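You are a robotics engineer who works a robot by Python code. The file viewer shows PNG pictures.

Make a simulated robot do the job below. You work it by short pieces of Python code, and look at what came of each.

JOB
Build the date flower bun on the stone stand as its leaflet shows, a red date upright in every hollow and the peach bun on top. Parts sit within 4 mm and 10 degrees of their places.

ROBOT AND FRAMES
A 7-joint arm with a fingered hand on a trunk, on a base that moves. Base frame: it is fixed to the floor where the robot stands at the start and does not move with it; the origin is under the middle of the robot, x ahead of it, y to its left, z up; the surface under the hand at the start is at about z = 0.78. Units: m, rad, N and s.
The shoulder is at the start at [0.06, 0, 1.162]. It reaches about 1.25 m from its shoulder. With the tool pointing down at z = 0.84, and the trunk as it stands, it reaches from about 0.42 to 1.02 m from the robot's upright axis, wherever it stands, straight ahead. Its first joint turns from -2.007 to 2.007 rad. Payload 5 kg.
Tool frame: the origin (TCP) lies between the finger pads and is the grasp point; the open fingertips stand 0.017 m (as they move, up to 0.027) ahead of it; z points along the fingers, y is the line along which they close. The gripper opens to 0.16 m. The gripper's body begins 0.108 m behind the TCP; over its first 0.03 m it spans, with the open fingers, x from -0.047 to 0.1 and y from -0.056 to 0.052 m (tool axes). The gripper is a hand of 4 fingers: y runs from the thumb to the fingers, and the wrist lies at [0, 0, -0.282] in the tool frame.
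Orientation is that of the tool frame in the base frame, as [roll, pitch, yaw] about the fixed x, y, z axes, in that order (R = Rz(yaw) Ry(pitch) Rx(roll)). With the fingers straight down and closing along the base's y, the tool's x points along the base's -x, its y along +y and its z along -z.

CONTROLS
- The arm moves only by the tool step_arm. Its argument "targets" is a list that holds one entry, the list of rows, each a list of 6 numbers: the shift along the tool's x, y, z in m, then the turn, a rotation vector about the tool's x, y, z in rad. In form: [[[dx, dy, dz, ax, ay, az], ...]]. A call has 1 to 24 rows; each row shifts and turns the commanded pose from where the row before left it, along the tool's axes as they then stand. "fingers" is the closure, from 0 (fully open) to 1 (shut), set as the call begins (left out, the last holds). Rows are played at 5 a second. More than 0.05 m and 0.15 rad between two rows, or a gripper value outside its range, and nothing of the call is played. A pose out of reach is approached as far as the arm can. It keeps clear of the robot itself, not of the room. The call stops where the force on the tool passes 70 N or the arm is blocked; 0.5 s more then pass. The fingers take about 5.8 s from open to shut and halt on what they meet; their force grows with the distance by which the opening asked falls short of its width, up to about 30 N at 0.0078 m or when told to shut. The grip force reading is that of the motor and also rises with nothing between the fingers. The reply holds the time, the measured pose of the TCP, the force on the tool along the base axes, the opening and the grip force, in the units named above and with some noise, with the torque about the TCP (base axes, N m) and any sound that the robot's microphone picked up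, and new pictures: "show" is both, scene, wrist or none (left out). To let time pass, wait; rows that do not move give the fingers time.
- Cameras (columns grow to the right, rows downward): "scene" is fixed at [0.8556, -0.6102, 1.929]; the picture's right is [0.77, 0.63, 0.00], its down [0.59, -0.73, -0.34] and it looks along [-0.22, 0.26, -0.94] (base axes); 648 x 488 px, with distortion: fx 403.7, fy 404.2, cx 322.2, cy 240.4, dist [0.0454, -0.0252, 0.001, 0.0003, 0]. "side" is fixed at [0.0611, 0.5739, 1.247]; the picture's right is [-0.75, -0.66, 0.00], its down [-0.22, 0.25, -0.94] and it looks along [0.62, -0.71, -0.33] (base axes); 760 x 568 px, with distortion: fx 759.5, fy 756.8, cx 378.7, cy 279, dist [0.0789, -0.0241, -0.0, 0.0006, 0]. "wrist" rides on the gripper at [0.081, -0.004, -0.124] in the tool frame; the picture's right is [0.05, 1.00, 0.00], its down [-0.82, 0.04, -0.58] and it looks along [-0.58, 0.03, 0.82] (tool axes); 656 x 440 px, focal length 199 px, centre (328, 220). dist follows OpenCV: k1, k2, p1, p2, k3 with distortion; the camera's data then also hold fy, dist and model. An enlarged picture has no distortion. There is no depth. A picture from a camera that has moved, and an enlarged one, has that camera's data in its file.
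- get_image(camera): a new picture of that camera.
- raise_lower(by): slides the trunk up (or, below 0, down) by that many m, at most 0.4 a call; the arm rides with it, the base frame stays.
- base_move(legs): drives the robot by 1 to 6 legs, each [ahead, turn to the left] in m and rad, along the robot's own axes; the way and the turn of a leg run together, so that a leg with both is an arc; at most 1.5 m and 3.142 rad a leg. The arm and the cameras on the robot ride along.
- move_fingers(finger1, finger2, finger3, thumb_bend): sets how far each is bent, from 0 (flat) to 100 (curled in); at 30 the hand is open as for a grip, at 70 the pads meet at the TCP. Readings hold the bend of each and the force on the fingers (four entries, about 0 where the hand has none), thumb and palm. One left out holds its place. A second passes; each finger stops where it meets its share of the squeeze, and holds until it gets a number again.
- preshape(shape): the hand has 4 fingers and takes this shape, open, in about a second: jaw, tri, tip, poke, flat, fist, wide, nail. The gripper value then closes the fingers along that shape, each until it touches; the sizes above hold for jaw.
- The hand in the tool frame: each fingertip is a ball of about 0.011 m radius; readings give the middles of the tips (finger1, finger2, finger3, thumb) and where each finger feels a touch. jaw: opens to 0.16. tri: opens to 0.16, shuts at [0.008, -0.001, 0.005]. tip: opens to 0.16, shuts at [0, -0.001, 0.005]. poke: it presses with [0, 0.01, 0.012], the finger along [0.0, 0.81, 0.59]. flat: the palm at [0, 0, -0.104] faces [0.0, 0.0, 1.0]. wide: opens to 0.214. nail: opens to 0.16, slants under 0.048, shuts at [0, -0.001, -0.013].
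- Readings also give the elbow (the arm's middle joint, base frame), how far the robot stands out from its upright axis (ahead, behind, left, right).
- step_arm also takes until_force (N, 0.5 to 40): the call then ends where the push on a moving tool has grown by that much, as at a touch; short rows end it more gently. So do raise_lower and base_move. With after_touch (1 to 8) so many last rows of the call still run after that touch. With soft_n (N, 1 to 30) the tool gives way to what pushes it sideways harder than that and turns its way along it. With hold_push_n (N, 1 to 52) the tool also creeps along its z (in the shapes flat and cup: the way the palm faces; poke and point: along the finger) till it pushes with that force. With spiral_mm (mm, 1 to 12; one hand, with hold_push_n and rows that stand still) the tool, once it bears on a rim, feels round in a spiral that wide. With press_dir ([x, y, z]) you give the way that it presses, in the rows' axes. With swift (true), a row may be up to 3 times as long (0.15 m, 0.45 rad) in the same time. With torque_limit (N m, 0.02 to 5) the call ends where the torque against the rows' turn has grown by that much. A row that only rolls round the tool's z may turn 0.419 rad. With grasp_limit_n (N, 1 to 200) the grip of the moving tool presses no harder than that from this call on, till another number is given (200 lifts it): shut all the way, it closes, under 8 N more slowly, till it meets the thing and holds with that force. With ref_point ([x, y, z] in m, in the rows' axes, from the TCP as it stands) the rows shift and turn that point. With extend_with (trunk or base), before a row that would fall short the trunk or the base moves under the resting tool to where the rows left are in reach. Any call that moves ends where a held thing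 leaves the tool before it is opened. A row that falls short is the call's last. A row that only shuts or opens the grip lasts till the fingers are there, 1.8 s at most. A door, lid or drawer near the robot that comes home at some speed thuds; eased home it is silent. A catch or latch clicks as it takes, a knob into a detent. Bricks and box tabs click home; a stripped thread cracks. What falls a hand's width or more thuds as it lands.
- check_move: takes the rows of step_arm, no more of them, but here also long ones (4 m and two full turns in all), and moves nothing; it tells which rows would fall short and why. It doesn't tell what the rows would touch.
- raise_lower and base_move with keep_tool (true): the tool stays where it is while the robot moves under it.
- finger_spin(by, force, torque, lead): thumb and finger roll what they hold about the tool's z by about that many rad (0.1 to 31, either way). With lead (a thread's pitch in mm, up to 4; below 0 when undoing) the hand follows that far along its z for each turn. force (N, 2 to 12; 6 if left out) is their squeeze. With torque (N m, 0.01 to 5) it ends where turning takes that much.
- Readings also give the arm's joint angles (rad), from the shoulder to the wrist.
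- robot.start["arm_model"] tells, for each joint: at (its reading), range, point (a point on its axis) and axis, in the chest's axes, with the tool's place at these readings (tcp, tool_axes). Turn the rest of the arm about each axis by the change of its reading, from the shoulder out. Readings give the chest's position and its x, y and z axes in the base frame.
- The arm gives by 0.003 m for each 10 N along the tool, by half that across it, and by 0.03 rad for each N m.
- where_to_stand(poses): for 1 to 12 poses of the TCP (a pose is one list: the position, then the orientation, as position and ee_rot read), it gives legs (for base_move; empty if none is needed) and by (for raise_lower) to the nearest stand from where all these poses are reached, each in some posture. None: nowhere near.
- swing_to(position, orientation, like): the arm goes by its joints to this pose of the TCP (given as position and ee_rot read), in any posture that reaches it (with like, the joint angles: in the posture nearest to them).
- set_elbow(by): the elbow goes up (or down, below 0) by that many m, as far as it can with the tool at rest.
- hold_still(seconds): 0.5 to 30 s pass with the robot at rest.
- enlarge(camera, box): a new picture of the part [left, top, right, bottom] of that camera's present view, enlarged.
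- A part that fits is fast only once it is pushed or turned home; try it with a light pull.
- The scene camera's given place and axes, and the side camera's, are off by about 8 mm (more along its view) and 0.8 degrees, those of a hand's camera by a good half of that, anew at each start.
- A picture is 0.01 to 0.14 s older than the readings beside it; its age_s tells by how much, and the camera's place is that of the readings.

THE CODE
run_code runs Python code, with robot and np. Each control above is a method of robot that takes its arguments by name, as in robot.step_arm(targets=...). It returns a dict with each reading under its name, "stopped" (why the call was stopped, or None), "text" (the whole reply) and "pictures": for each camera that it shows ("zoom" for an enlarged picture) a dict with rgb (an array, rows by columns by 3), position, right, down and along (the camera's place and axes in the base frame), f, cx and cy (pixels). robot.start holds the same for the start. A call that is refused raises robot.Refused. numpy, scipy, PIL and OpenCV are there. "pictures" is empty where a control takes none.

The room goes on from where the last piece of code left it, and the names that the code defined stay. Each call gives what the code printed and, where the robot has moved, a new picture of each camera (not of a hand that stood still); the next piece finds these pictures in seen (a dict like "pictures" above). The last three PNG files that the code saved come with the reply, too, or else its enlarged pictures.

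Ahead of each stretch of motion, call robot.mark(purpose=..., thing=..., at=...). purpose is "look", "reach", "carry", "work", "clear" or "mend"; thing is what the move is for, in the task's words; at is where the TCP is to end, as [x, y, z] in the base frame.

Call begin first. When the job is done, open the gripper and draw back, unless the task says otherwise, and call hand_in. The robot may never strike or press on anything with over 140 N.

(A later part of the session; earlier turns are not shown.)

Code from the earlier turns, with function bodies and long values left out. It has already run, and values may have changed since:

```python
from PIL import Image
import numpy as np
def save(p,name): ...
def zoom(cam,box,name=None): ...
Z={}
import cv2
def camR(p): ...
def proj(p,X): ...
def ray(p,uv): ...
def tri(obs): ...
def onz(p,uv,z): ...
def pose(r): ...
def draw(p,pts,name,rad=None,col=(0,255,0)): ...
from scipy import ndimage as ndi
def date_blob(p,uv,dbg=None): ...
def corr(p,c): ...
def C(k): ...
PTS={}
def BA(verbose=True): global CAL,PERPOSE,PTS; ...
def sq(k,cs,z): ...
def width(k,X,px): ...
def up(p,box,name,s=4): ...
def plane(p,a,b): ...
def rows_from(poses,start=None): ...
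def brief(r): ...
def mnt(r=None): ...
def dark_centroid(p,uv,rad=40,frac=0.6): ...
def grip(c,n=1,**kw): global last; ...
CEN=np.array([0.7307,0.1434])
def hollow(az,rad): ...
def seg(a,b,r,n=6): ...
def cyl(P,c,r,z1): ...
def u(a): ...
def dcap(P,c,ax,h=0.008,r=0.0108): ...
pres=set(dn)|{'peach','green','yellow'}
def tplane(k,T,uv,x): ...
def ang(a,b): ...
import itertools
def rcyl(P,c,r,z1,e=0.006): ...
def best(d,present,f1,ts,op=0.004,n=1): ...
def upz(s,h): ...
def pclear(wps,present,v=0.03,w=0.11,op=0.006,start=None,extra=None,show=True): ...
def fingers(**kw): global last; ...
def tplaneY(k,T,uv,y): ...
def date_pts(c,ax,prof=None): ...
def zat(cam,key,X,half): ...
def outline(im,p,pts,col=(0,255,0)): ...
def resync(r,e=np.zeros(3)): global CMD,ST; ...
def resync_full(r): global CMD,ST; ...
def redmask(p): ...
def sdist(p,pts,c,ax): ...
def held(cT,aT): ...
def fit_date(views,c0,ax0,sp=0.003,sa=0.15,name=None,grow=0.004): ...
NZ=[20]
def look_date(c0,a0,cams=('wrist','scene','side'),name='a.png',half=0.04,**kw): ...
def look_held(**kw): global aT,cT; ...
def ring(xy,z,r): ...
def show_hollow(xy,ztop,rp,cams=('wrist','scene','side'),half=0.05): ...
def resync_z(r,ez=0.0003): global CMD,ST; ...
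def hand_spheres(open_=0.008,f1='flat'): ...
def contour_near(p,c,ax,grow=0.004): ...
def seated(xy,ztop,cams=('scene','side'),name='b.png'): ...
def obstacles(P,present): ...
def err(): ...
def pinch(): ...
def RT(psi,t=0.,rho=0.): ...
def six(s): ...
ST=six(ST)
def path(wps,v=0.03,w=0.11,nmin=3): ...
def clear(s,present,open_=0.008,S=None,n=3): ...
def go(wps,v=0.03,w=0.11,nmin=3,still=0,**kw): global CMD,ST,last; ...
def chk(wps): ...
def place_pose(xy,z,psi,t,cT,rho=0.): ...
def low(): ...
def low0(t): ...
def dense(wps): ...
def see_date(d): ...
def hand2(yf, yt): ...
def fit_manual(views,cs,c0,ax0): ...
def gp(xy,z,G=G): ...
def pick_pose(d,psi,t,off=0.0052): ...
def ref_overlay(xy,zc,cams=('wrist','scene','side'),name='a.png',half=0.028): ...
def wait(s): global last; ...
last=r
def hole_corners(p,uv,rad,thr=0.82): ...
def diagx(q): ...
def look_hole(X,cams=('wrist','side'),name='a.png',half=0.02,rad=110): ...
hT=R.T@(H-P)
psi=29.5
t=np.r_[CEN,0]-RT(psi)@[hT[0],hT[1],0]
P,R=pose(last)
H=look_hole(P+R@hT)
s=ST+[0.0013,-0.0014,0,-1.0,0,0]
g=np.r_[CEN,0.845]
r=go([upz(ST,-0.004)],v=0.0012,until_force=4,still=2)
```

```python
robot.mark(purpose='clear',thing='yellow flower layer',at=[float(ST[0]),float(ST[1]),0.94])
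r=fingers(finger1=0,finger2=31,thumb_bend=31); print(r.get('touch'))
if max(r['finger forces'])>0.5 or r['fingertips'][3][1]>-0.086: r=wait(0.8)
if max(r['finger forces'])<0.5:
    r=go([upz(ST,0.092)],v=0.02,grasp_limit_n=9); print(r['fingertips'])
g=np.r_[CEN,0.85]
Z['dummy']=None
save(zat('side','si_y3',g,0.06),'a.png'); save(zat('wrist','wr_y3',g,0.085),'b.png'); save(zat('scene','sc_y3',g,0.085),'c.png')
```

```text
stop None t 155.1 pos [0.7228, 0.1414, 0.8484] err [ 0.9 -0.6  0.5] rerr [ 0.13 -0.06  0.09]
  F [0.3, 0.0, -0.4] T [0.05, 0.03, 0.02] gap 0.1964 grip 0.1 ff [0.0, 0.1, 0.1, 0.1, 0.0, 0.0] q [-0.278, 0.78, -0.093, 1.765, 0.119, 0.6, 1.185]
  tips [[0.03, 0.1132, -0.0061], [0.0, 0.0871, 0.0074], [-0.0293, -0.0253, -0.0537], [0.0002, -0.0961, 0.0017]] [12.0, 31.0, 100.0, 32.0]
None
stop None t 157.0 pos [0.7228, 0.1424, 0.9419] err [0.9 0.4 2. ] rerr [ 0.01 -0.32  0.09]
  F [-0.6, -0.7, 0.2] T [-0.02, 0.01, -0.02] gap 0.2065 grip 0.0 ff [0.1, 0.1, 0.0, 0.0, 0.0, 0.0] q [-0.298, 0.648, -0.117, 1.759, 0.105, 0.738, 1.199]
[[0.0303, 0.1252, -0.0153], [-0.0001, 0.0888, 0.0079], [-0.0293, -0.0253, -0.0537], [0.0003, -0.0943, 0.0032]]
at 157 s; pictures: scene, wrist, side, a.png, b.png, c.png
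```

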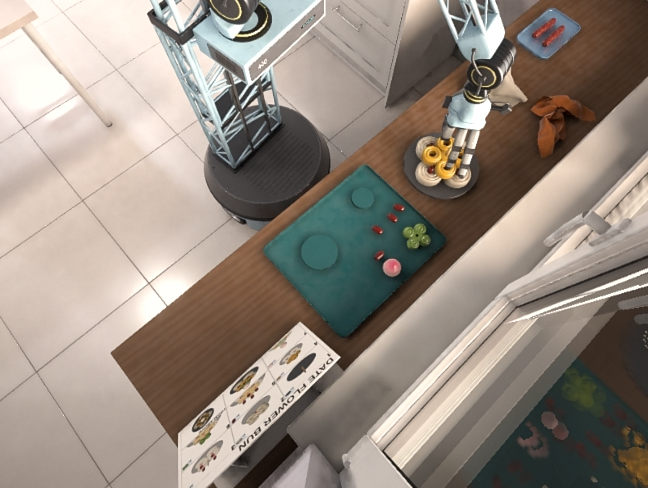

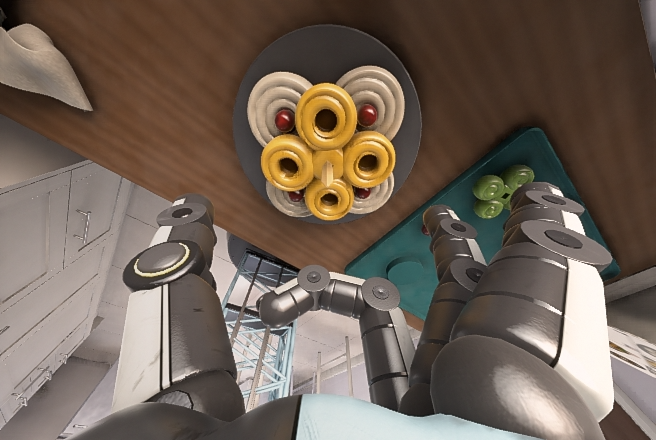

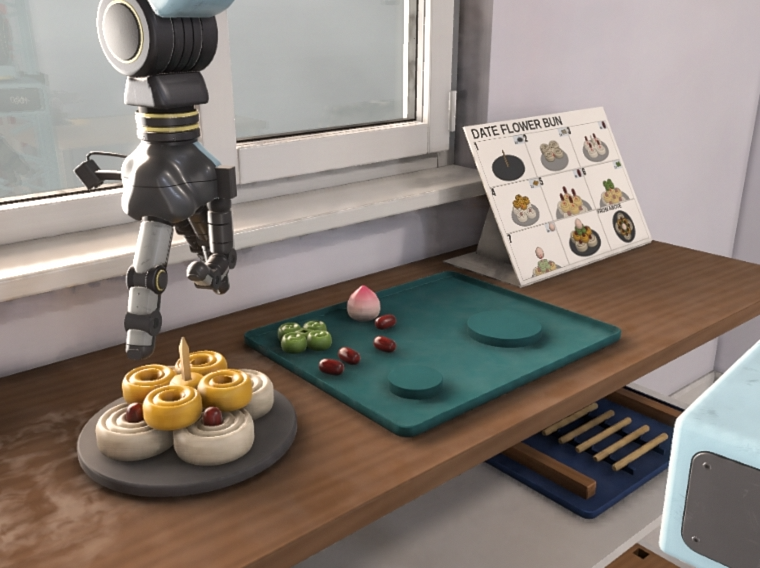

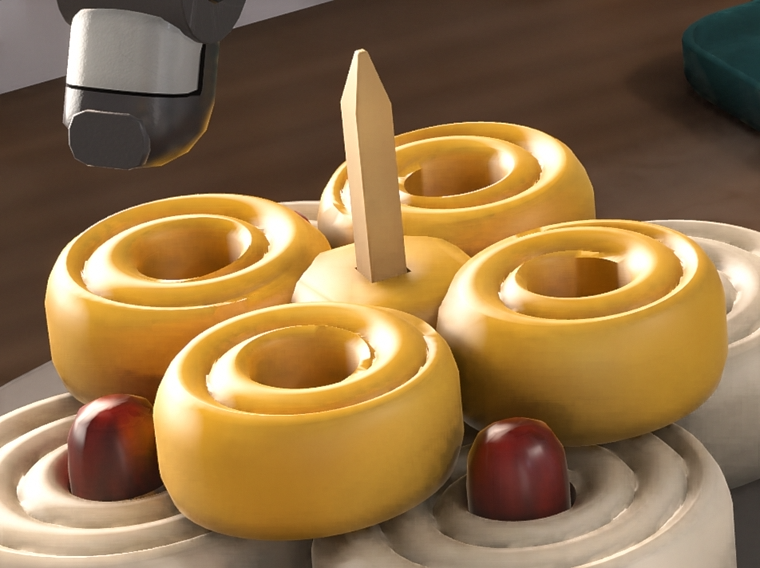

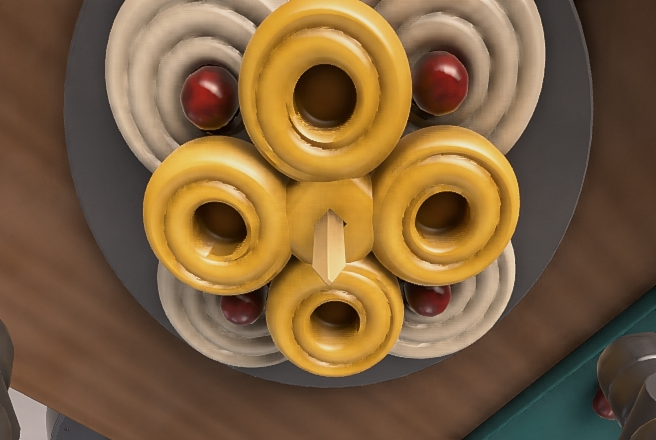

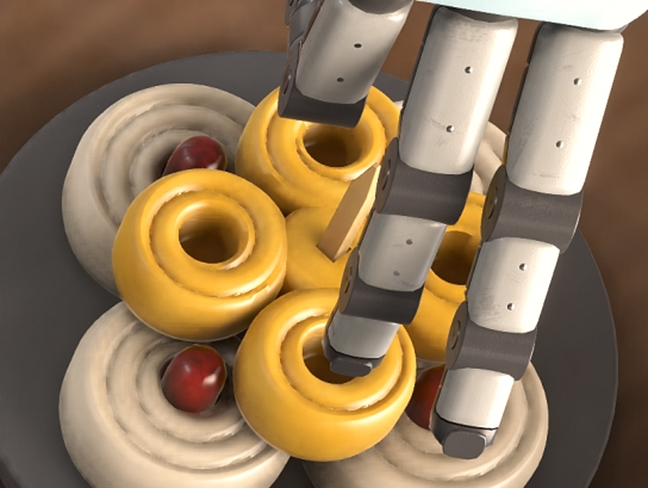

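```python
del Z['dummy']
YTOP=0.856; pres.add('Y')
for a,b in [((196,247),(324,98)),((308,355),(220,224)),((573,272),(335,320)),((455,173),(442,214))]:
    X,e=tri([(C('si_y3'),a),(C('wr_y3'),b)]); v=X[:2]-CEN; print(X,e,np.linalg.norm(v),np.degrees(np.arctan2(v[1],v[0])))
print(onz(C('sc_y3'),(208,231),0.853))
for t in (-45,-52,-60):
  for i in range(4):
    print(t,'Y az',35+90*i,[(psi,c[1]) for psi in range(20,330,10) for c in [[q for q in clear(place_pose(hollow(34+90*i,0.0425),0.8515,psi,t,low0(90+t),-1),pres|{'Y%d'%j for j in range(4) if j!=i},S=hand2(0.029,0.025),n=3) if q[0]!='Y' or q[1]<-2][0]] if c[1]>=3])
def search(d,present,psis,ts,yf=0.026,yt=0.023):
    out=[]; S=hand2(yf,yt)
    for psi in psis:
        for t in ts:
            for off in (0.004,0.0065):
                c=clear(pick_pose(d,psi,t,off),present-{d},S=S,n=3); out.append((c[0][1],psi,t,off,c))
    for o in sorted(out,reverse=True)[:4]: print('  ',d,o[1:])
search('d3',pres,(-2,2,6),(35,40,45))
p2=pres-{'d3'}
search('d2',p2,(164,169,174),(25,30,35),0.0245); search('d1',p2,(200,205,210),(25,30,35,40),0.028,0.021); search('d1',p2,(5,12,20),(25,35,45),0.0245); search('d2',p2,(-6,2,10),(25,35,45),0.028,0.021)
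search('d1',p2-{'d2'},(15,20),(35,40,45))
search('d5',p2,(61,66,71,76),(35,45),0.0255)
```

```text
[0.7665 0.1663 0.8554] [np.float64(1.44), np.float64(1.44)] 0.0425135657397694 32.5962464760406
[0.7087 0.1778 0.8546] [np.float64(1.43), np.float64(1.43)] 0.040845747582521644 122.66242308519496
[0.6966 0.1195 0.8552] [np.float64(0.57), np.float64(0.57)] 0.04164986069085925 -145.04735489805893
[0.7555 0.1077 0.8546] [np.float64(1.62), np.float64(1.62)] 0.04349374408726495 -55.164495369328414
[0.6934 0.1205 0.853 ]
-45 Y az 35 [(20, 13), (30, 17), (40, 16), (50, 16), (60, 16), (70, 11), (80, 6), (210, 4), (220, 8), (230, 5), (240, 5), (250, 7), (310, 3), (320, 5)]
-45 Y az 125 [(40, 3), (50, 5), (60, 5), (70, 7), (80, 11), (90, 15), (100, 18), (110, 18), (120, 17), (130, 16), (140, 16), (150, 16), (160, 11), (170, 6), (300, 4), (310, 8), (320, 5)]
-45 Y az 215 [(30, 4), (40, 8), (50, 5), (60, 5), (70, 7), (130, 3), (140, 5), (150, 5), (160, 7), (170, 11), (180, 15), (190, 18), (200, 18), (210, 17), (220, 16), (230, 16), (240, 16), (250, 11), (260, 6)]
-45 Y az 305 [(120, 4), (130, 8), (140, 5), (150, 5), (160, 7), (220, 3), (230, 5), (240, 5), (250, 7), (260, 11), (270, 15), (280, 18), (290, 18), (300, 17), (310, 16), (320, 16)]
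-52 Y az 35 [(30, 15), (40, 15), (50, 15), (60, 15), (70, 11), (80, 5), (220, 4), (250, 6), (310, 4)]
-52 Y az 125 [(40, 4), (70, 6), (80, 10), (90, 15), (100, 17), (110, 17), (120, 17), (130, 15), (140, 15), (150, 15), (160, 11), (170, 5), (310, 4)]
-52 Y az 215 [(40, 4), (70, 6), (130, 4), (160, 6), (170, 10), (180, 15), (190, 17), (200, 17), (210, 17), (220, 15), (230, 15), (240, 15), (250, 11), (260, 5)]
-52 Y az 305 [(130, 4), (160, 6), (220, 4), (250, 6), (260, 10), (270, 15), (280, 17), (290, 17), (300, 17), (310, 15)]
-60 Y az 35 [(40, 14), (50, 14), (60, 14), (70, 12), (80, 5), (250, 3)]
-60 Y az 125 [(70, 4), (80, 10), (90, 16), (100, 16), (110, 16), (120, 16), (130, 14), (140, 14), (150, 14), (160, 12), (170, 5)]
-60 Y az 215 [(70, 3), (160, 4), (170, 10), (180, 16), (190, 16), (200, 16), (210, 16), (220, 14), (230, 14), (240, 14), (250, 12), (260, 5)]
-60 Y az 305 [(160, 3), (250, 4), (260, 10), (270, 16), (280, 16), (290, 16), (300, 16), (310, 4)]
   d3 (6, 40, 0.0065, [('d2', 13), ('riser', 14), ('d1', 37)])
   d3 (6, 35, 0.0065, [('d2', 13), ('riser', 19), ('d1', 37)])
   d3 (6, 40, 0.004, [('d2', 11), ('riser', 14), ('d1', 36)])
   d3 (6, 35, 0.004, [('d2', 11), ('riser', 20), ('d1', 36)])
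   d2 (164, 25, 0.0065, [('d1', 4), ('green', 7), ('W', 22)])
   d2 (164, 30, 0.0065, [('green', 3), ('d1', 4), ('W', 23)])
   d2 (169, 30, 0.0065, [('d1', 2), ('green', 2), ('W', 19)])
   d2 (169, 25, 0.0065, [('d1', 2), ('green', 6), ('W', 18)])
   d1 (210, 40, 0.004, [('d2', 0), ('rim', 0), ('green', 10)])
   d1 (210, 35, 0.0065, [('rim', 0), ('d2', 2), ('green', 11)])
   d1 (210, 35, 0.004, [('d2', 0), ('rim', 1), ('green', 12)])
   d1 (210, 30, 0.0065, [('rim', 0), ('d2', 2), ('green', 13)])
   d1 (20, 25, 0.0065, [('d2', -6), ('rim', 4), ('riser', 24)])
   d1 (20, 25, 0.004, [('d2', -6), ('rim', 3), ('riser', 26)])
   d1 (12, 25, 0.004, [('d2', -6), ('rim', 1), ('riser', 27)])
   d1 (5, 35, 0.0065, [('d2', -6), ('rim', 0), ('riser', 17)])
   d2 (10, 25, 0.0065, [('d1', -7), ('d5', 16), ('riser', 21)])
   d2 (10, 25, 0.004, [('d1', -7), ('d5', 16), ('riser', 23)])
   d2 (2, 25, 0.004, [('d1', -7), ('d5', 21), ('riser', 23)])
   d2 (-6, 25, 0.004, [('d1', -7), ('rim', 23), ('riser', 24)])
   d1 (20, 45, 0.0065, [('rim', 3), ('riser', 7), ('d5', 35)])
   d1 (20, 40, 0.0065, [('rim', 3), ('riser', 11), ('d5', 36)])
   d1 (20, 35, 0.0065, [('rim', 3), ('riser', 16), ('d5', 36)])
   d1 (20, 35, 0.004, [('rim', 3), ('riser', 17), ('d5', 37)])
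   d5 (61, 45, 0.0065, [('peach', -1), ('rim', 30), ('riser', 38)])
   d5 (61, 35, 0.0065, [('peach', -1), ('rim', 30), ('riser', 49)])
   d5 (66, 45, 0.0065, [('peach', -3), ('rim', 31), ('riser', 41)])
   d5 (61, 45, 0.004, [('peach', -3), ('rim', 31), ('riser', 39)])
at 157 s; pictures: none, as the robot has not moved
```

```python
for t in (-48,): print([(psi,)+[q for q in clear(place_pose(hollow(304,0.0425),0.8515,psi,t,low0(90+t),-1),pres,S=hand2(0.03,0.026),n=3) if q[0]!='Y' or q[1]<-2][0] for psi in range(70,170,10)])
p3=pick_pose('d3',4,42,0.0058); print(p3,clear(p3,pres-{'d3'},S=hand2(0.028,0.023)))
w=[(0.712,0.04,0.94,22,12,0),(0.70,-0.15,0.885,7,37,0),upz(p3,0.03)]
m=pclear(w,pres,v=0.018,w=0.06,op=0.02)
rr=chk(path([ST]+w,0.018,0.06)[-24:])
if m>=5 and 'every row is in reach' in rr['text']:
    robot.mark(purpose='reach',thing='red date',at=[float(v) for v in p3[:3]])
    r=fingers(finger2=61.5,thumb_bend=65)
    r=go(w,v=0.018,w=0.06); print(r['fingertips'],r['bend'],r['elbow'])
    c,a=see_date('d3')
    g=np.r_[CEN,0.85]; save(zat('scene','sc_y3',g,0.075),'b.png')
```

```text
[(70, 'skewer', -5), (80, 'skewer', 2), (90, 'skewer', 8), (100, 'skewer', 9), (110, 'skewer', 11), (120, 'skewer', 12), (130, 'skewer', 12), (140, 'skewer', 11), (150, 'skewer', 10), (160, 'skewer', 7)]
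[ 0.6984 -0.1661  0.8054  4.     42.      0.    ] [('d2', 11), ('riser', 11), ('d1', 36)]
clear [('d2', (19, 1.0)), ('skewer', (28, 0.12)), ('d3', (30, 1.0)), ('d1', (39, 1.0)), ('riser', (39, 1.0)), ('d5', (47, 1.0))] rows 22
every row is in reach

stop None t 158.3 pos [0.7228, 0.1423, 0.9418] err [0.9 0.3 1.9] rerr [ 0.01 -0.32  0.09]
  F [-0.2, -0.5, -0.3] T [-0.01, 0.01, 0.01] gap 0.1852 grip 0.0 ff [0.0, 0.0, 0.0, 0.0, 0.0, 0.0] q [-0.298, 0.648, -0.117, 1.758, 0.105, 0.738, 1.199]
  tips [[0.0303, 0.1252, -0.0153], [-0.0001, 0.0687, 0.0113], [-0.0293, -0.0253, -0.0537], [-0.0006, -0.0708, 0.0117]] [2.0, 40.0, 100.0, 33.0]
stop None t 163.1 pos [0.6973, -0.1659, 0.8363] err [-1.1  0.2  0.9] rerr [0.   0.35 0.09]
  F [-0.3, 0.0, -0.5] T [-0.01, 0.03, 0.0] gap 0.1371 grip 0.0 ff [0.0, 0.0, 0.0, 0.0, 0.0, 0.0] q [0.995, 0.927, 0.705, 2.238, 0.147, -0.478, 0.66]
[[0.0303, 0.1252, -0.0153], [-0.0007, 0.03, 0.0059], [-0.0293, -0.0253, -0.0537], [0.0001, -0.0228, 0.0043]] [2.0, 61.0, 100.0, 65.0] [0.3113, -0.3352, 1.436]
view offsets [ 0.  -0.1 -0.  -0.1  0.   0.1]
d3 [ 0.0006  0.0001 -0.0001] 2.5942221846844715
at 163 s; pictures: scene, wrist, side, a.png, b.png
```

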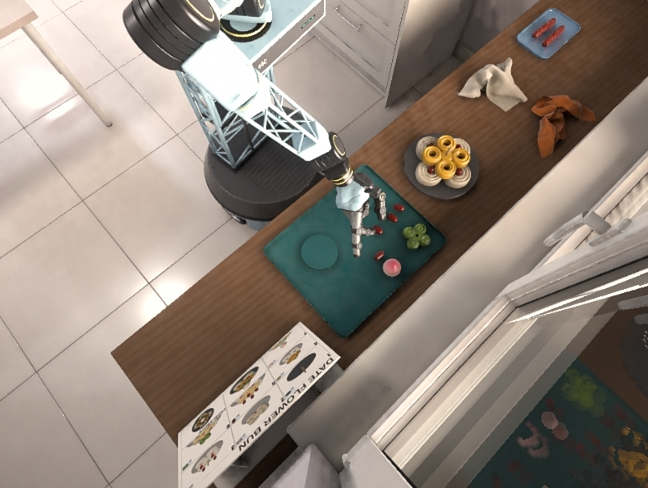

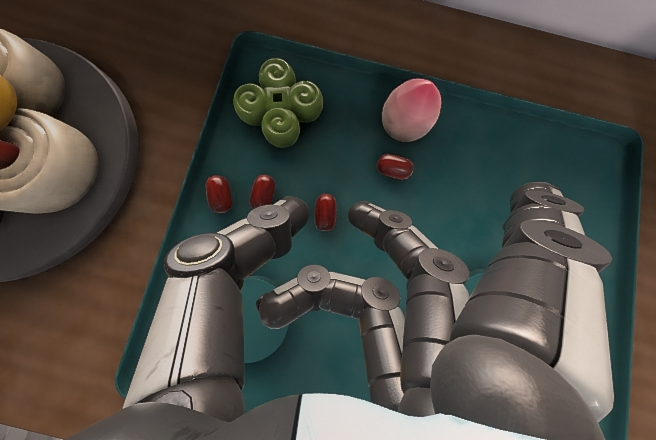

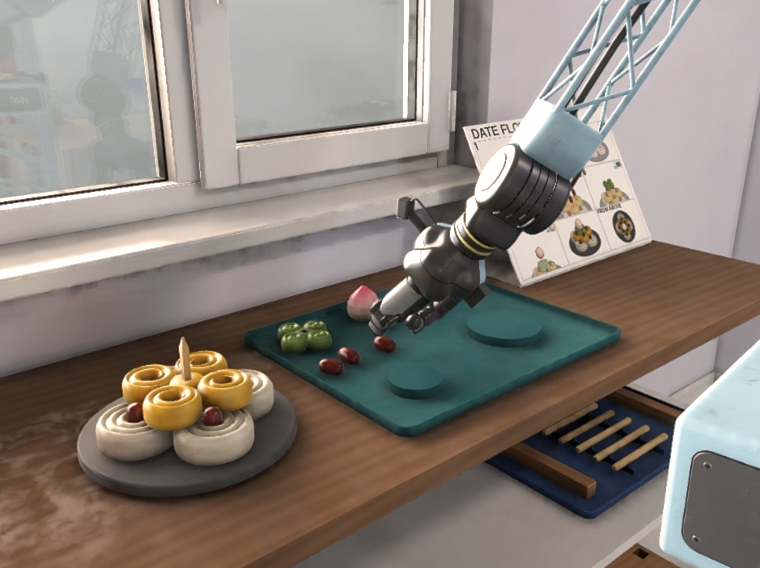

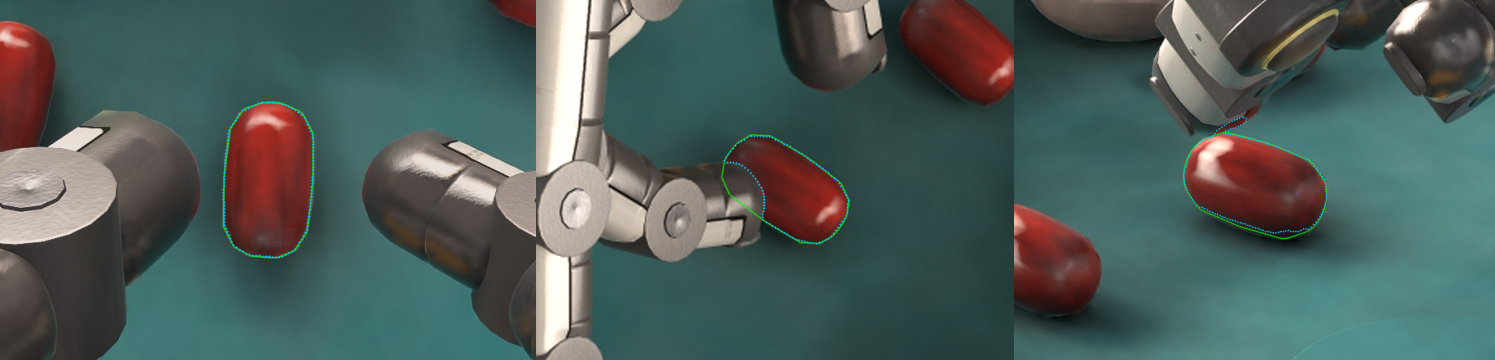

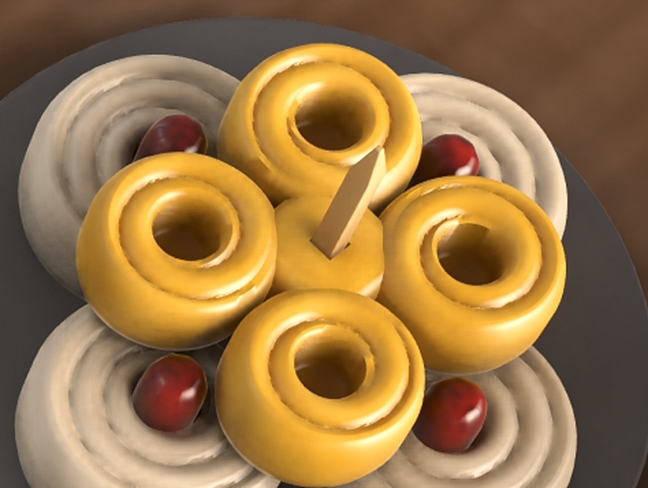

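```python
YS=[onz(C('sc_y3'),uv,0.8535) for uv in [(473,251),(328,118),(188,228),(329,362)]]
cy=np.mean(YS,0)[:2]; print(cy,[(round(np.linalg.norm(v[:2]-cy),4),round(np.degrees(np.arctan2(*(v[:2]-cy)[::-1])),1)) for v in YS])
p3=pick_pose('d3',3,42,0.0058); p3[:3]+=[0.001,0,-0.0008]
r=go([upz(p3,0.012),p3],v=0.006,until_force=2.5); print(r.get('touch'))
if r['stopped']: resync_z(r)
else: r=fingers(finger2=68,thumb_bend=70); print(r.get('touch'))
P,R=pose(last); cT=R.T@(PTS['d3']-P); aT=R.T@u(3); c,a=look_held()
```

```text
[0.7302 0.1436] [(np.float64(0.0434), np.float64(34.0)), (np.float64(0.0428), np.float64(124.3)), (np.float64(0.0429), np.float64(-145.6)), (np.float64(0.0426), np.float64(-56.4))]
stop None t 165.1 pos [0.7002, -0.1652, 0.8059] err [0.8 0.8 1.3] rerr [0.09 0.29 0.25]
  F [0.4, -0.8, 0.1] T [-0.05, -0.01, 0.0] gap 0.1371 grip 0.2 ff [0.0, 0.1, 0.1, 0.1, 0.1, 0.0] q [0.974, 0.995, 0.679, 2.215, 0.133, -0.529, 0.656]
None
stop None t 166.3 pos [0.7, -0.1651, 0.8062] err [0.6 0.9 1.6] rerr [0.09 0.29 0.25]
  F [0.4, -0.6, 0.6] T [0.01, -0.02, 0.0] gap 0.1271 grip 3.6 ff [0.2, 3.6, 0.0, 0.0, 3.4, 0.0] q [0.974, 0.995, 0.679, 2.217, 0.133, -0.529, 0.656]
  tips [[0.0303, 0.1252, -0.0153], [0.0005, 0.0247, 0.0086], [-0.0293, -0.0253, -0.0537], [0.0004, -0.0133, 0.0042]] [2.0, 62.0, 100.0, 70.0]
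[None, [-0.001, 0.0154, 0.0088], None, [-0.0033, -0.0029, 0.0087]]
view offsets [-0.1 -0.4 -0.  -0.1  0.5 -0.2]
date [ 0.708  -0.1722  0.7967] [ 0.9977  0.0567 -0.0376] in tool [-0.0007  0.0076  0.0121] [0.721 0.    0.693] lower end [ 0.7219 -0.1714  0.7962]
at 166 s; pictures: scene, wrist, side, a.png
```

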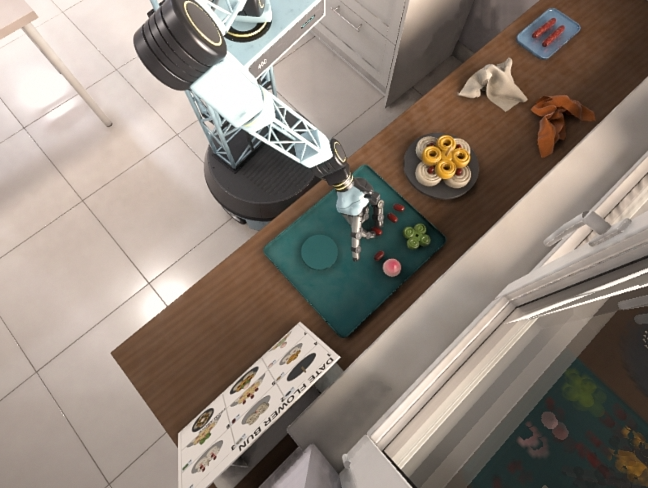

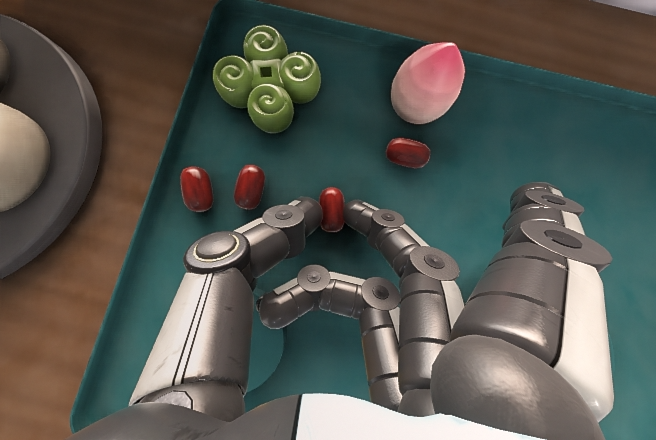

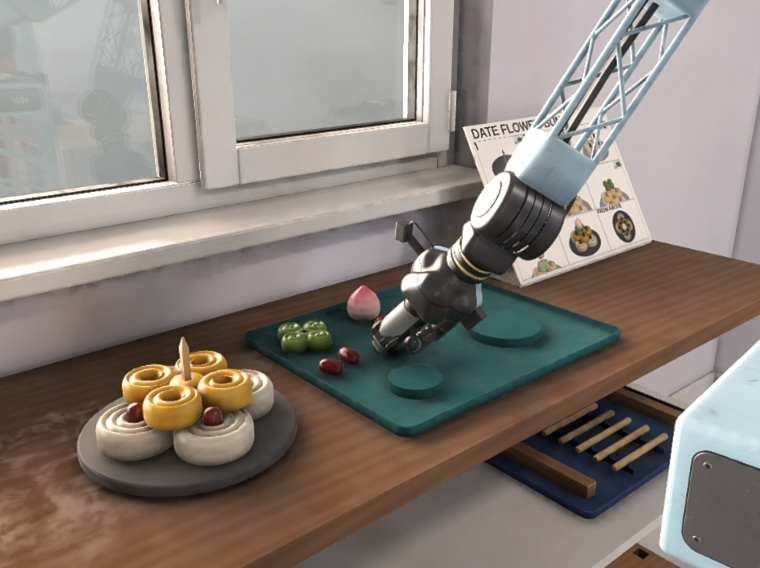

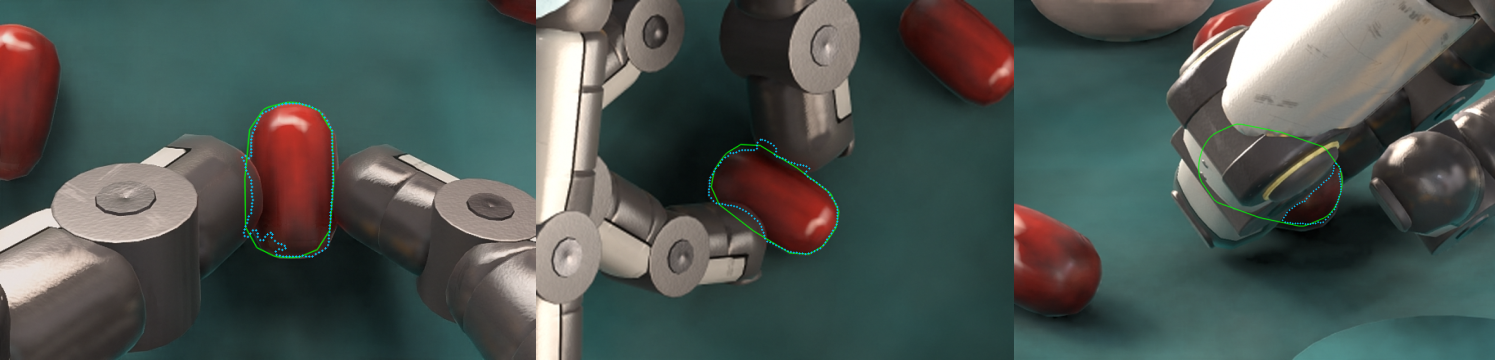

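```python
pres.discard('d3')
YH=[np.array([0.7306,0.1434])+0.0427*u(33.8+90*i)[:2] for i in range(4)]
cT=np.array([-0.0007,0.007,0.013])
h=place_pose(YH[3],0.870,110,-47,low(),0)
print(clear(upz(h,-0.018),pres,S=hand2(0.031,0.027),n=4))
w=[ST+[0,0,0.025,0,-1,0],(0.712,-0.11,0.90,22,12,0),(h[0],h[1]-0.04,0.945,98,-40,0),upz(h,0.035)+[0,0,0,-1,1,0],h]
m=pclear(w[1:],pres,extra=held(cT,aT),op=0.003,v=0.033,w=0.125,start=w[0])
PP=path([ST]+w,0.033,0.125); print(len(PP)); rr=chk(PP[-24:])
if m>=7 and 'every row is in reach' in rr['text']:
    robot.mark(purpose='carry',thing='red date',at=[float(v) for v in upz(h,-0.018)[:3]])
    r=go(w,v=0.033,w=0.125); print(r['fingertips'],r['bend'],r.get('touch'),r['elbow'])
    c,a=look_held(sa=0.08); print(YH[3])
```

```text
[('Y', 1), ('skewer', 12), ('W0', 16), ('W3', 16)]
clear [('Y', (9, 1.0)), ('d2', (24, 0.02)), ('skewer', (24, 0.95)), ('W3', (33, 1.0)), ('W', (34, 1.0)), ('W0', (36, 1.0))] rows 23
24
every row is in reach

stop None t 171.8 pos [0.7445, 0.1151, 0.8914] err [0.2 0.  1. ] rerr [-0.02 -0.07  0.07]
  F [0.2, 0.4, 0.1] T [0.0, -0.02, 0.01] gap 0.1254 grip 3.2 ff [0.0, 4.0, 0.0, 0.1, 3.5, 0.0] q [-0.604, 0.876, -0.187, 1.723, -0.904, 0.915, 0.829]
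[[0.0303, 0.1252, -0.0153], [0.0002, 0.0258, 0.0077], [-0.0293, -0.0253, -0.0537], [0.0005, -0.0108, 0.0045]] [2.0, 62.0, 100.0, 70.0] [None, [-0.0014, 0.0176, 0.0084], None, [-0.0032, -0.0017, 0.0083]] [0.4033, 0.2251, 1.4499]
view offsets [-0.  -0.1  0.5 -0.   0.4 -0.1]
date [0.7568 0.1075 0.8852] [-0.0907 -0.0578 -0.9942] in tool [-0.0032  0.0089  0.0125] [ 0.7117 -0.1061  0.6944] lower end [0.7555 0.1067 0.8713]
[0.7544 0.1079]
at 172 s; pictures: scene, wrist, side, a.png
```

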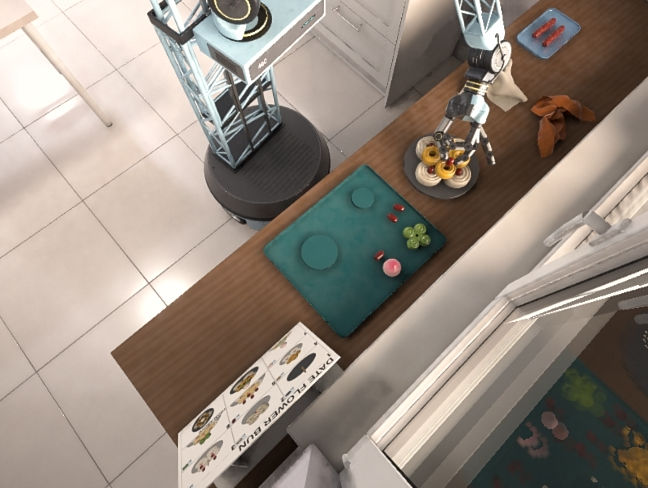

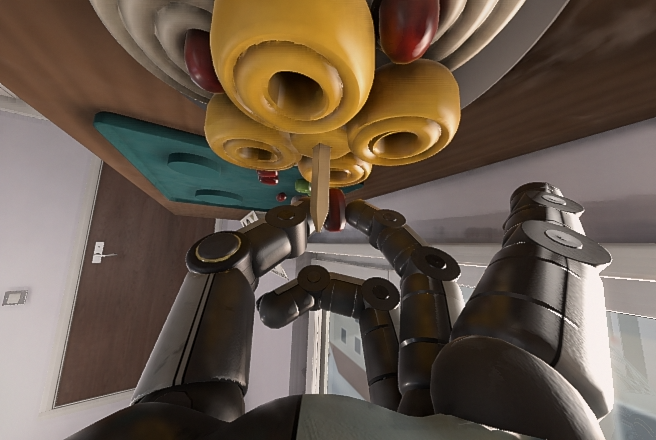

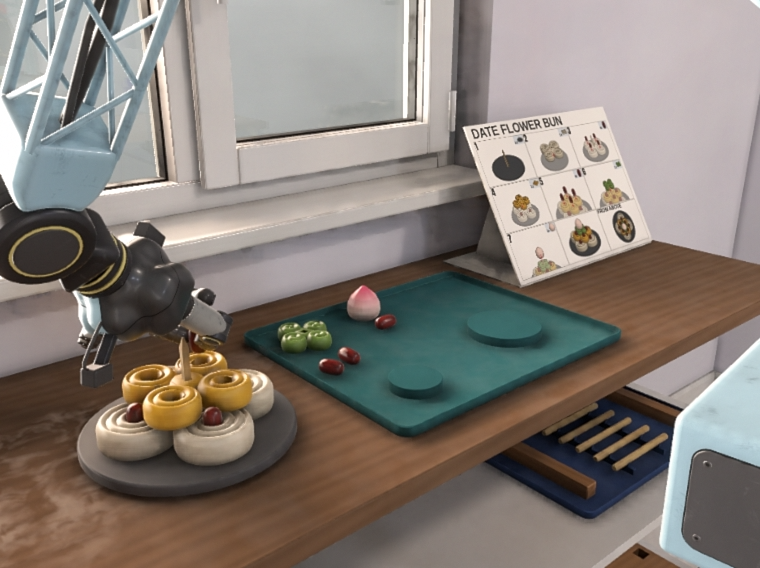

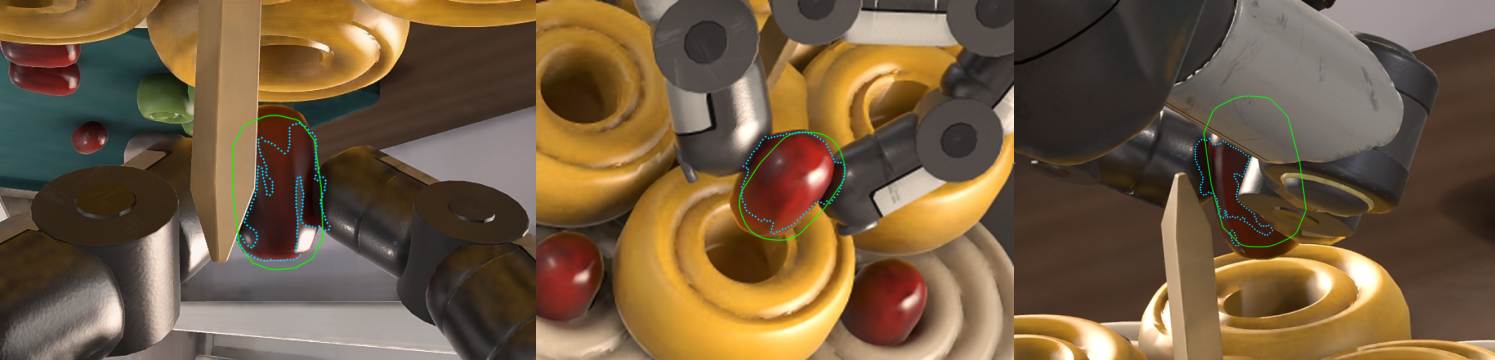

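```python
def comp(pts,cam,x0): 
    k={'wrist':440,'scene':488,'side':568}[cam]/360; return [((x-x0)*k,y*k) for x,y in pts]
def manual_held(pp,n=None,name='a.png'):
    global cT,aT
    n=n or NZ[0]; V=[C(cam[:2]+str(n)) for cam,_,_ in pp]; P,R=pose(last)
    c,a=fit_manual(V,[comp(q,cam,x0) for cam,x0,q in pp],P+R@cT,np.array([0,0,-1.])); cT,aT=R.T@(c-P),R.T@a
    ims=[]
    for p in V: im=p['rgb'].copy(); outline(im,p,date_pts(c,a)); ims.append(cv2.resize(im,(int(im.shape[1]*360/im.shape[0]),360),interpolation=cv2.INTER_AREA))
    Image.fromarray(np.hstack(ims)).save(name); print('date',c,a,'tool',cT,aT,'low',c+0.01*a); return c,a
c,a=manual_held([('wrist',0,[(262,106),(275,104),(290,108),(303,120),(312,145),(320,200),(318,235),(305,256),(280,262),(255,258),(241,243)]),
 ('scene',536,[(733,205),(740,175),(775,135),(797,130),(820,138),(834,160),(832,185),(815,212),(795,232),(768,240),(745,230)]),
 ('side',1014,[(1228,235),(1245,255),(1265,258),(1290,252),(1299,240)])])
print(YH[3]-(c+0.01*a)[:2])
```

```text
cost 26.053764849373632
date [0.755  0.1085 0.8834] [-0.0781 -0.0624 -0.995 ] tool [-0.0009  0.0076  0.0127] [ 0.7064 -0.0959  0.7013] low [0.7542 0.1078 0.8735]
[0.0001 0.0001]
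at 172 s; pictures: a.png
```

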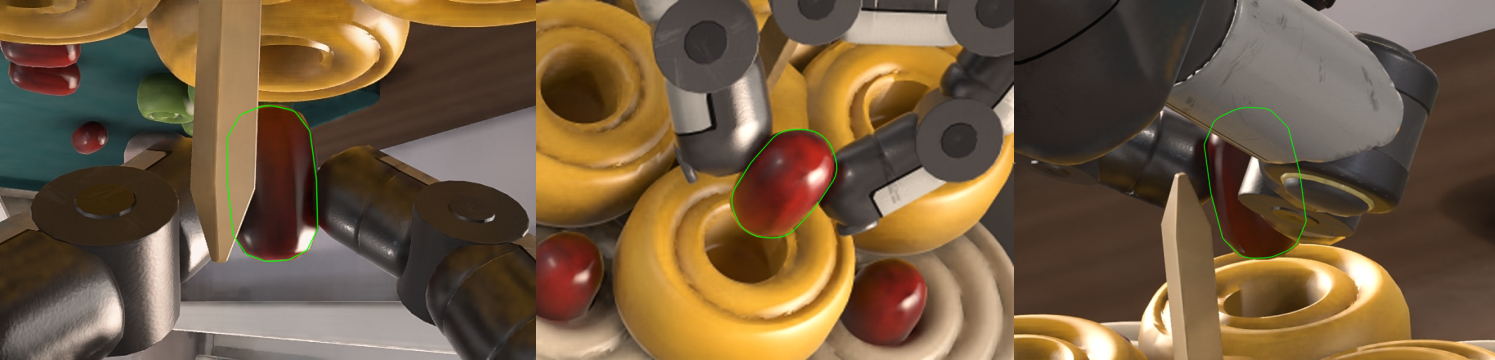

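```python
def snap(X,cams=('wrist','scene','side'),name='a.png',half=0.035):
    ims=[]; NZ[0]+=1
    for cam in cams:
        im=zat(cam,cam[:2]+str(NZ[0]),X,half)['rgb']; ims.append(cv2.resize(im,(int(im.shape[1]*360/im.shape[0]),360),interpolation=cv2.INTER_AREA))
    Image.fromarray(np.hstack(ims)).save(name)
def insert(d,dz):
    s=ST+np.r_[d,0,0,0,0]
    r=go([upz(s,-0.008),upz(s,-dz)],v=0.004,until_force=2.2); print(r['fingertips'],r['bend'],r.get('touch'))
    if r['stopped']: resync_z(r,0.0008)
    P,R=pose(r); print('date centre',P+R@cT); snap(P+R@cT)
insert([-0.0006,0],0.0225)
```

```text
stop stopped in row 8: the force on the tool changed by as much as was asked; the commanded pose now lies on the row's line, as far along as the tool got t 173.8 pos [0.7446, 0.1158, 0.8751] err [0.9 0.7 7.2] rerr [-0.02 -0.07 -0.04]
  F [0.9, -0.6, 1.6] T [0.0, 0.04, -0.01] gap 0.1301 grip 1.1 ff [0.0, 1.4, 0.0, 0.1, 1.6, 0.0] q [-0.607, 0.904, -0.192, 1.717, -0.908, 0.897, 0.848]
[[0.0303, 0.1252, -0.0153], [0.0002, 0.0232, 0.0079], [-0.0293, -0.0253, -0.0537], [0.0007, -0.0161, 0.005]] [2.0, 63.0, 100.0, 68.0] [None, [-0.0017, 0.0139, 0.0085], None, [0.0033, -0.013, 0.0148]]
date centre [0.7551 0.1091 0.8671]
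at 174 s; pictures: scene, wrist, side, a.png
```

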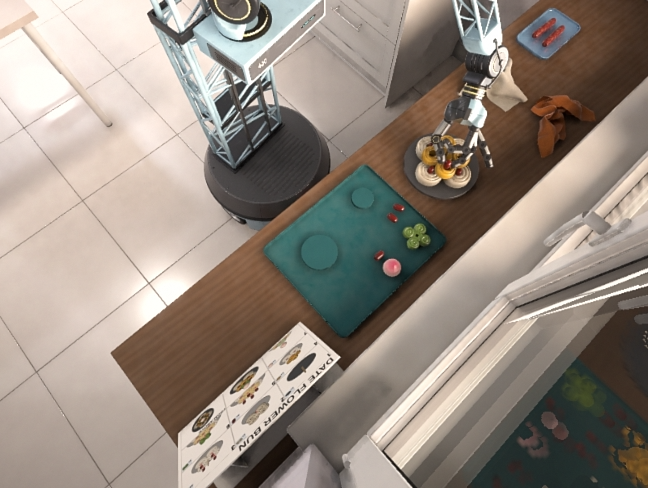

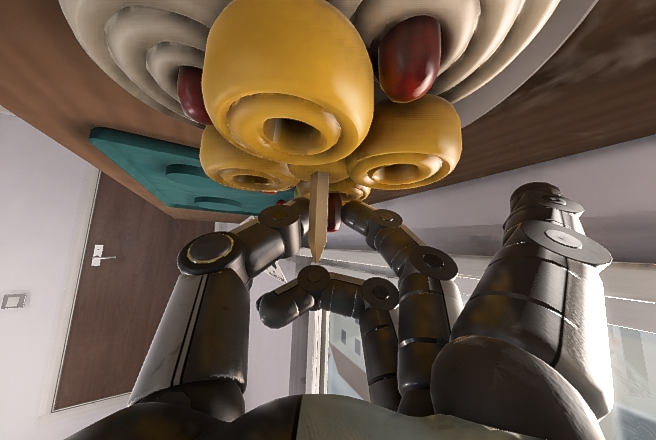

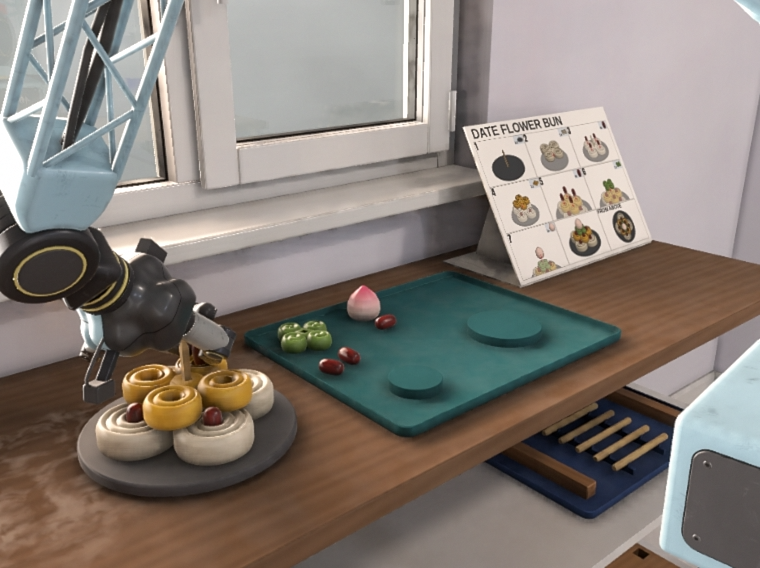

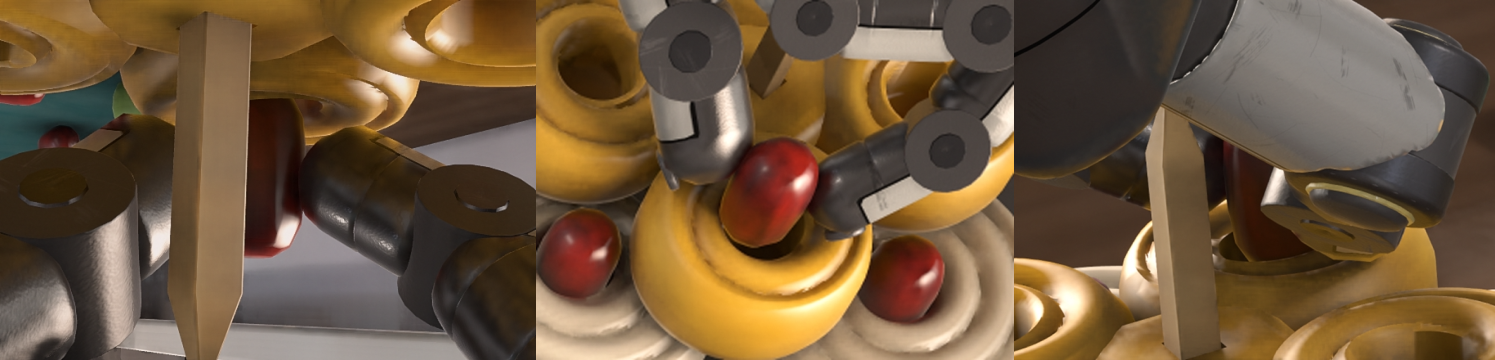

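```python
c,a=manual_held([('wrist',0,[(290,101),(303,122),(305,150),(301,220),(293,245),(272,256),(250,255)]),
 ('scene',536,[(722,215),(727,185),(750,150),(775,139),(800,142),(816,160),(818,185),(808,210),(785,236),(757,247),(735,240)]),
 ('side',1014,[(1224,145),(1225,200),(1236,240),(1250,260)])])
print(YH[3]-(c+0.008*a)[:2])
```

```text
cost 20.491150400820604
date [0.7525 0.107  0.8654] [-0.0043 -0.0582 -0.9983] tool [-0.0003  0.0044  0.0147] [ 0.6943 -0.025   0.7192] low [0.7524 0.1064 0.8554]
[0.0019 0.0014]
at 174 s; pictures: a.png
```

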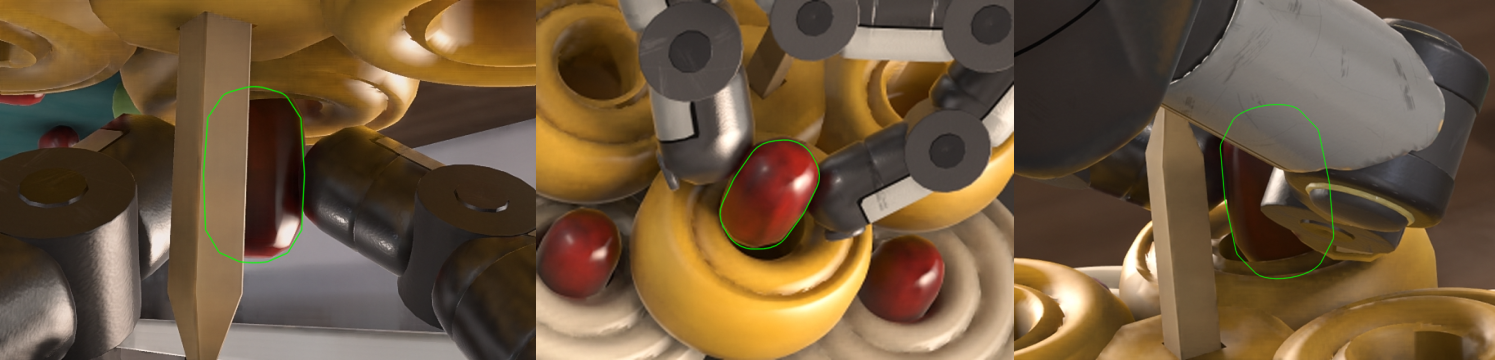

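```python
r=go([ST+[0.0017,0.0011,0.0004,0,0,0]],nmin=2); print(r['fingertips'],r['bend'],r.get('touch'))
if r['stopped']: resync_z(r)
snap(np.r_[YH[3],0.865])
```

```text
stop None t 174.9 pos [0.7467, 0.1157, 0.8752] err [ 1.3 -0.5  0.5] rerr [-0.02 -0.07 -0.04]
  F [0.4, -0.5, 0.1] T [0.0, 0.02, 0.01] gap 0.1266 grip 2.5 ff [0.0, 2.5, 0.0, 0.0, 2.2, 0.0] q [-0.606, 0.904, -0.19, 1.712, -0.906, 0.899, 0.843]
[[0.0303, 0.1252, -0.0153], [-0.0004, 0.0257, 0.0084], [-0.0293, -0.0253, -0.0537], [-0.0002, -0.0124, 0.0026]] [2.0, 62.0, 100.0, 69.0] [None, [-0.0019, 0.0158, 0.009], None, [-0.0029, -0.0018, 0.008]]
at 175 s; pictures: scene, wrist, side, a.png
```

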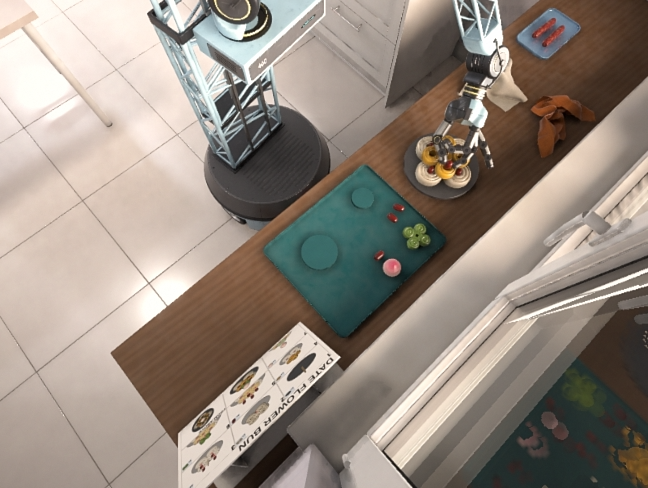

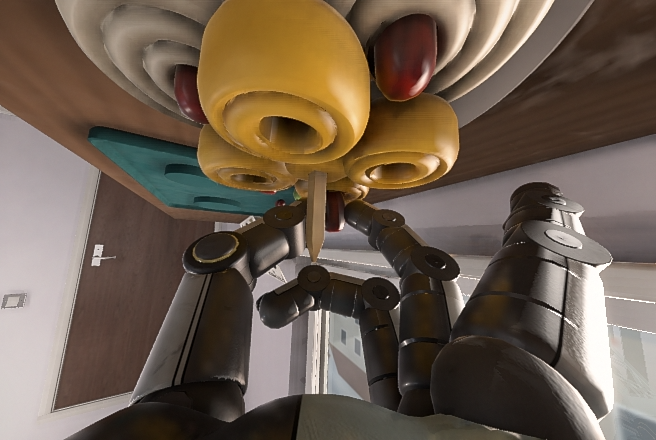

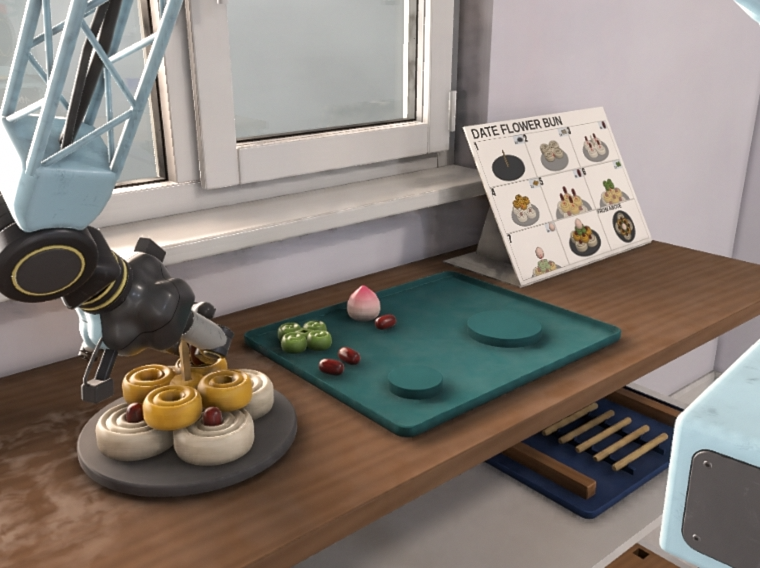

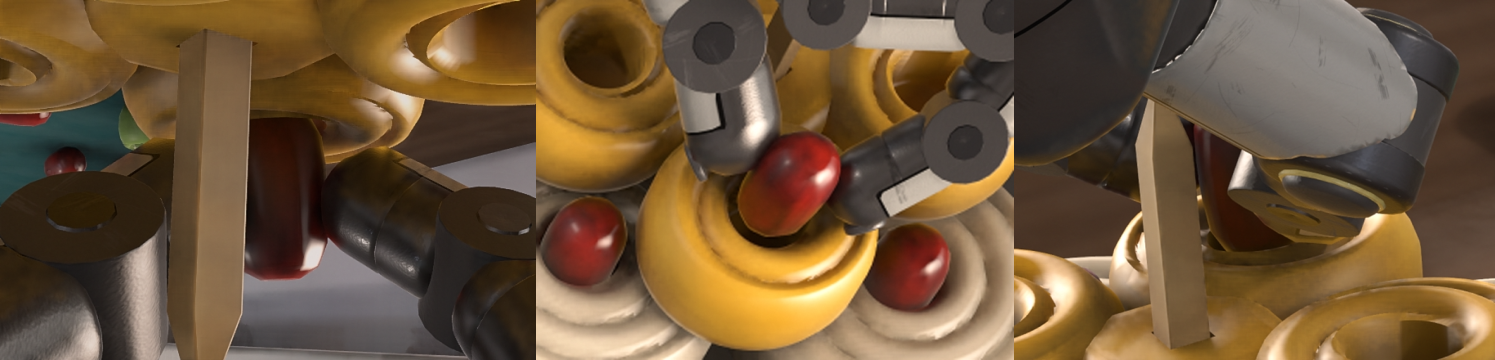

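```python
c,a=manual_held([('wrist',0,[(305,118),(320,135),(324,165),(324,235),(319,266),(298,278),(262,278)]),
 ('scene',536,[(738,205),(745,175),(770,143),(797,130),(822,135),(838,152),(840,175),(828,203),(800,229),(770,236),(748,228)]),
 ('side',1014,[(1196,130),(1199,185),(1210,228),(1225,248)])])
print(YH[3]-(c+0.004*a)[:2])
```

```text
cost 23.560068088849704
date [0.7555 0.1081 0.8666] [-0.0757 -0.0763 -0.9942] tool [-0.0006  0.0057  0.0133] [ 0.6963 -0.0982  0.711 ] low [0.7548 0.1074 0.8567]
[-0.0009  0.0001]
at 175 s; pictures: a.png
```

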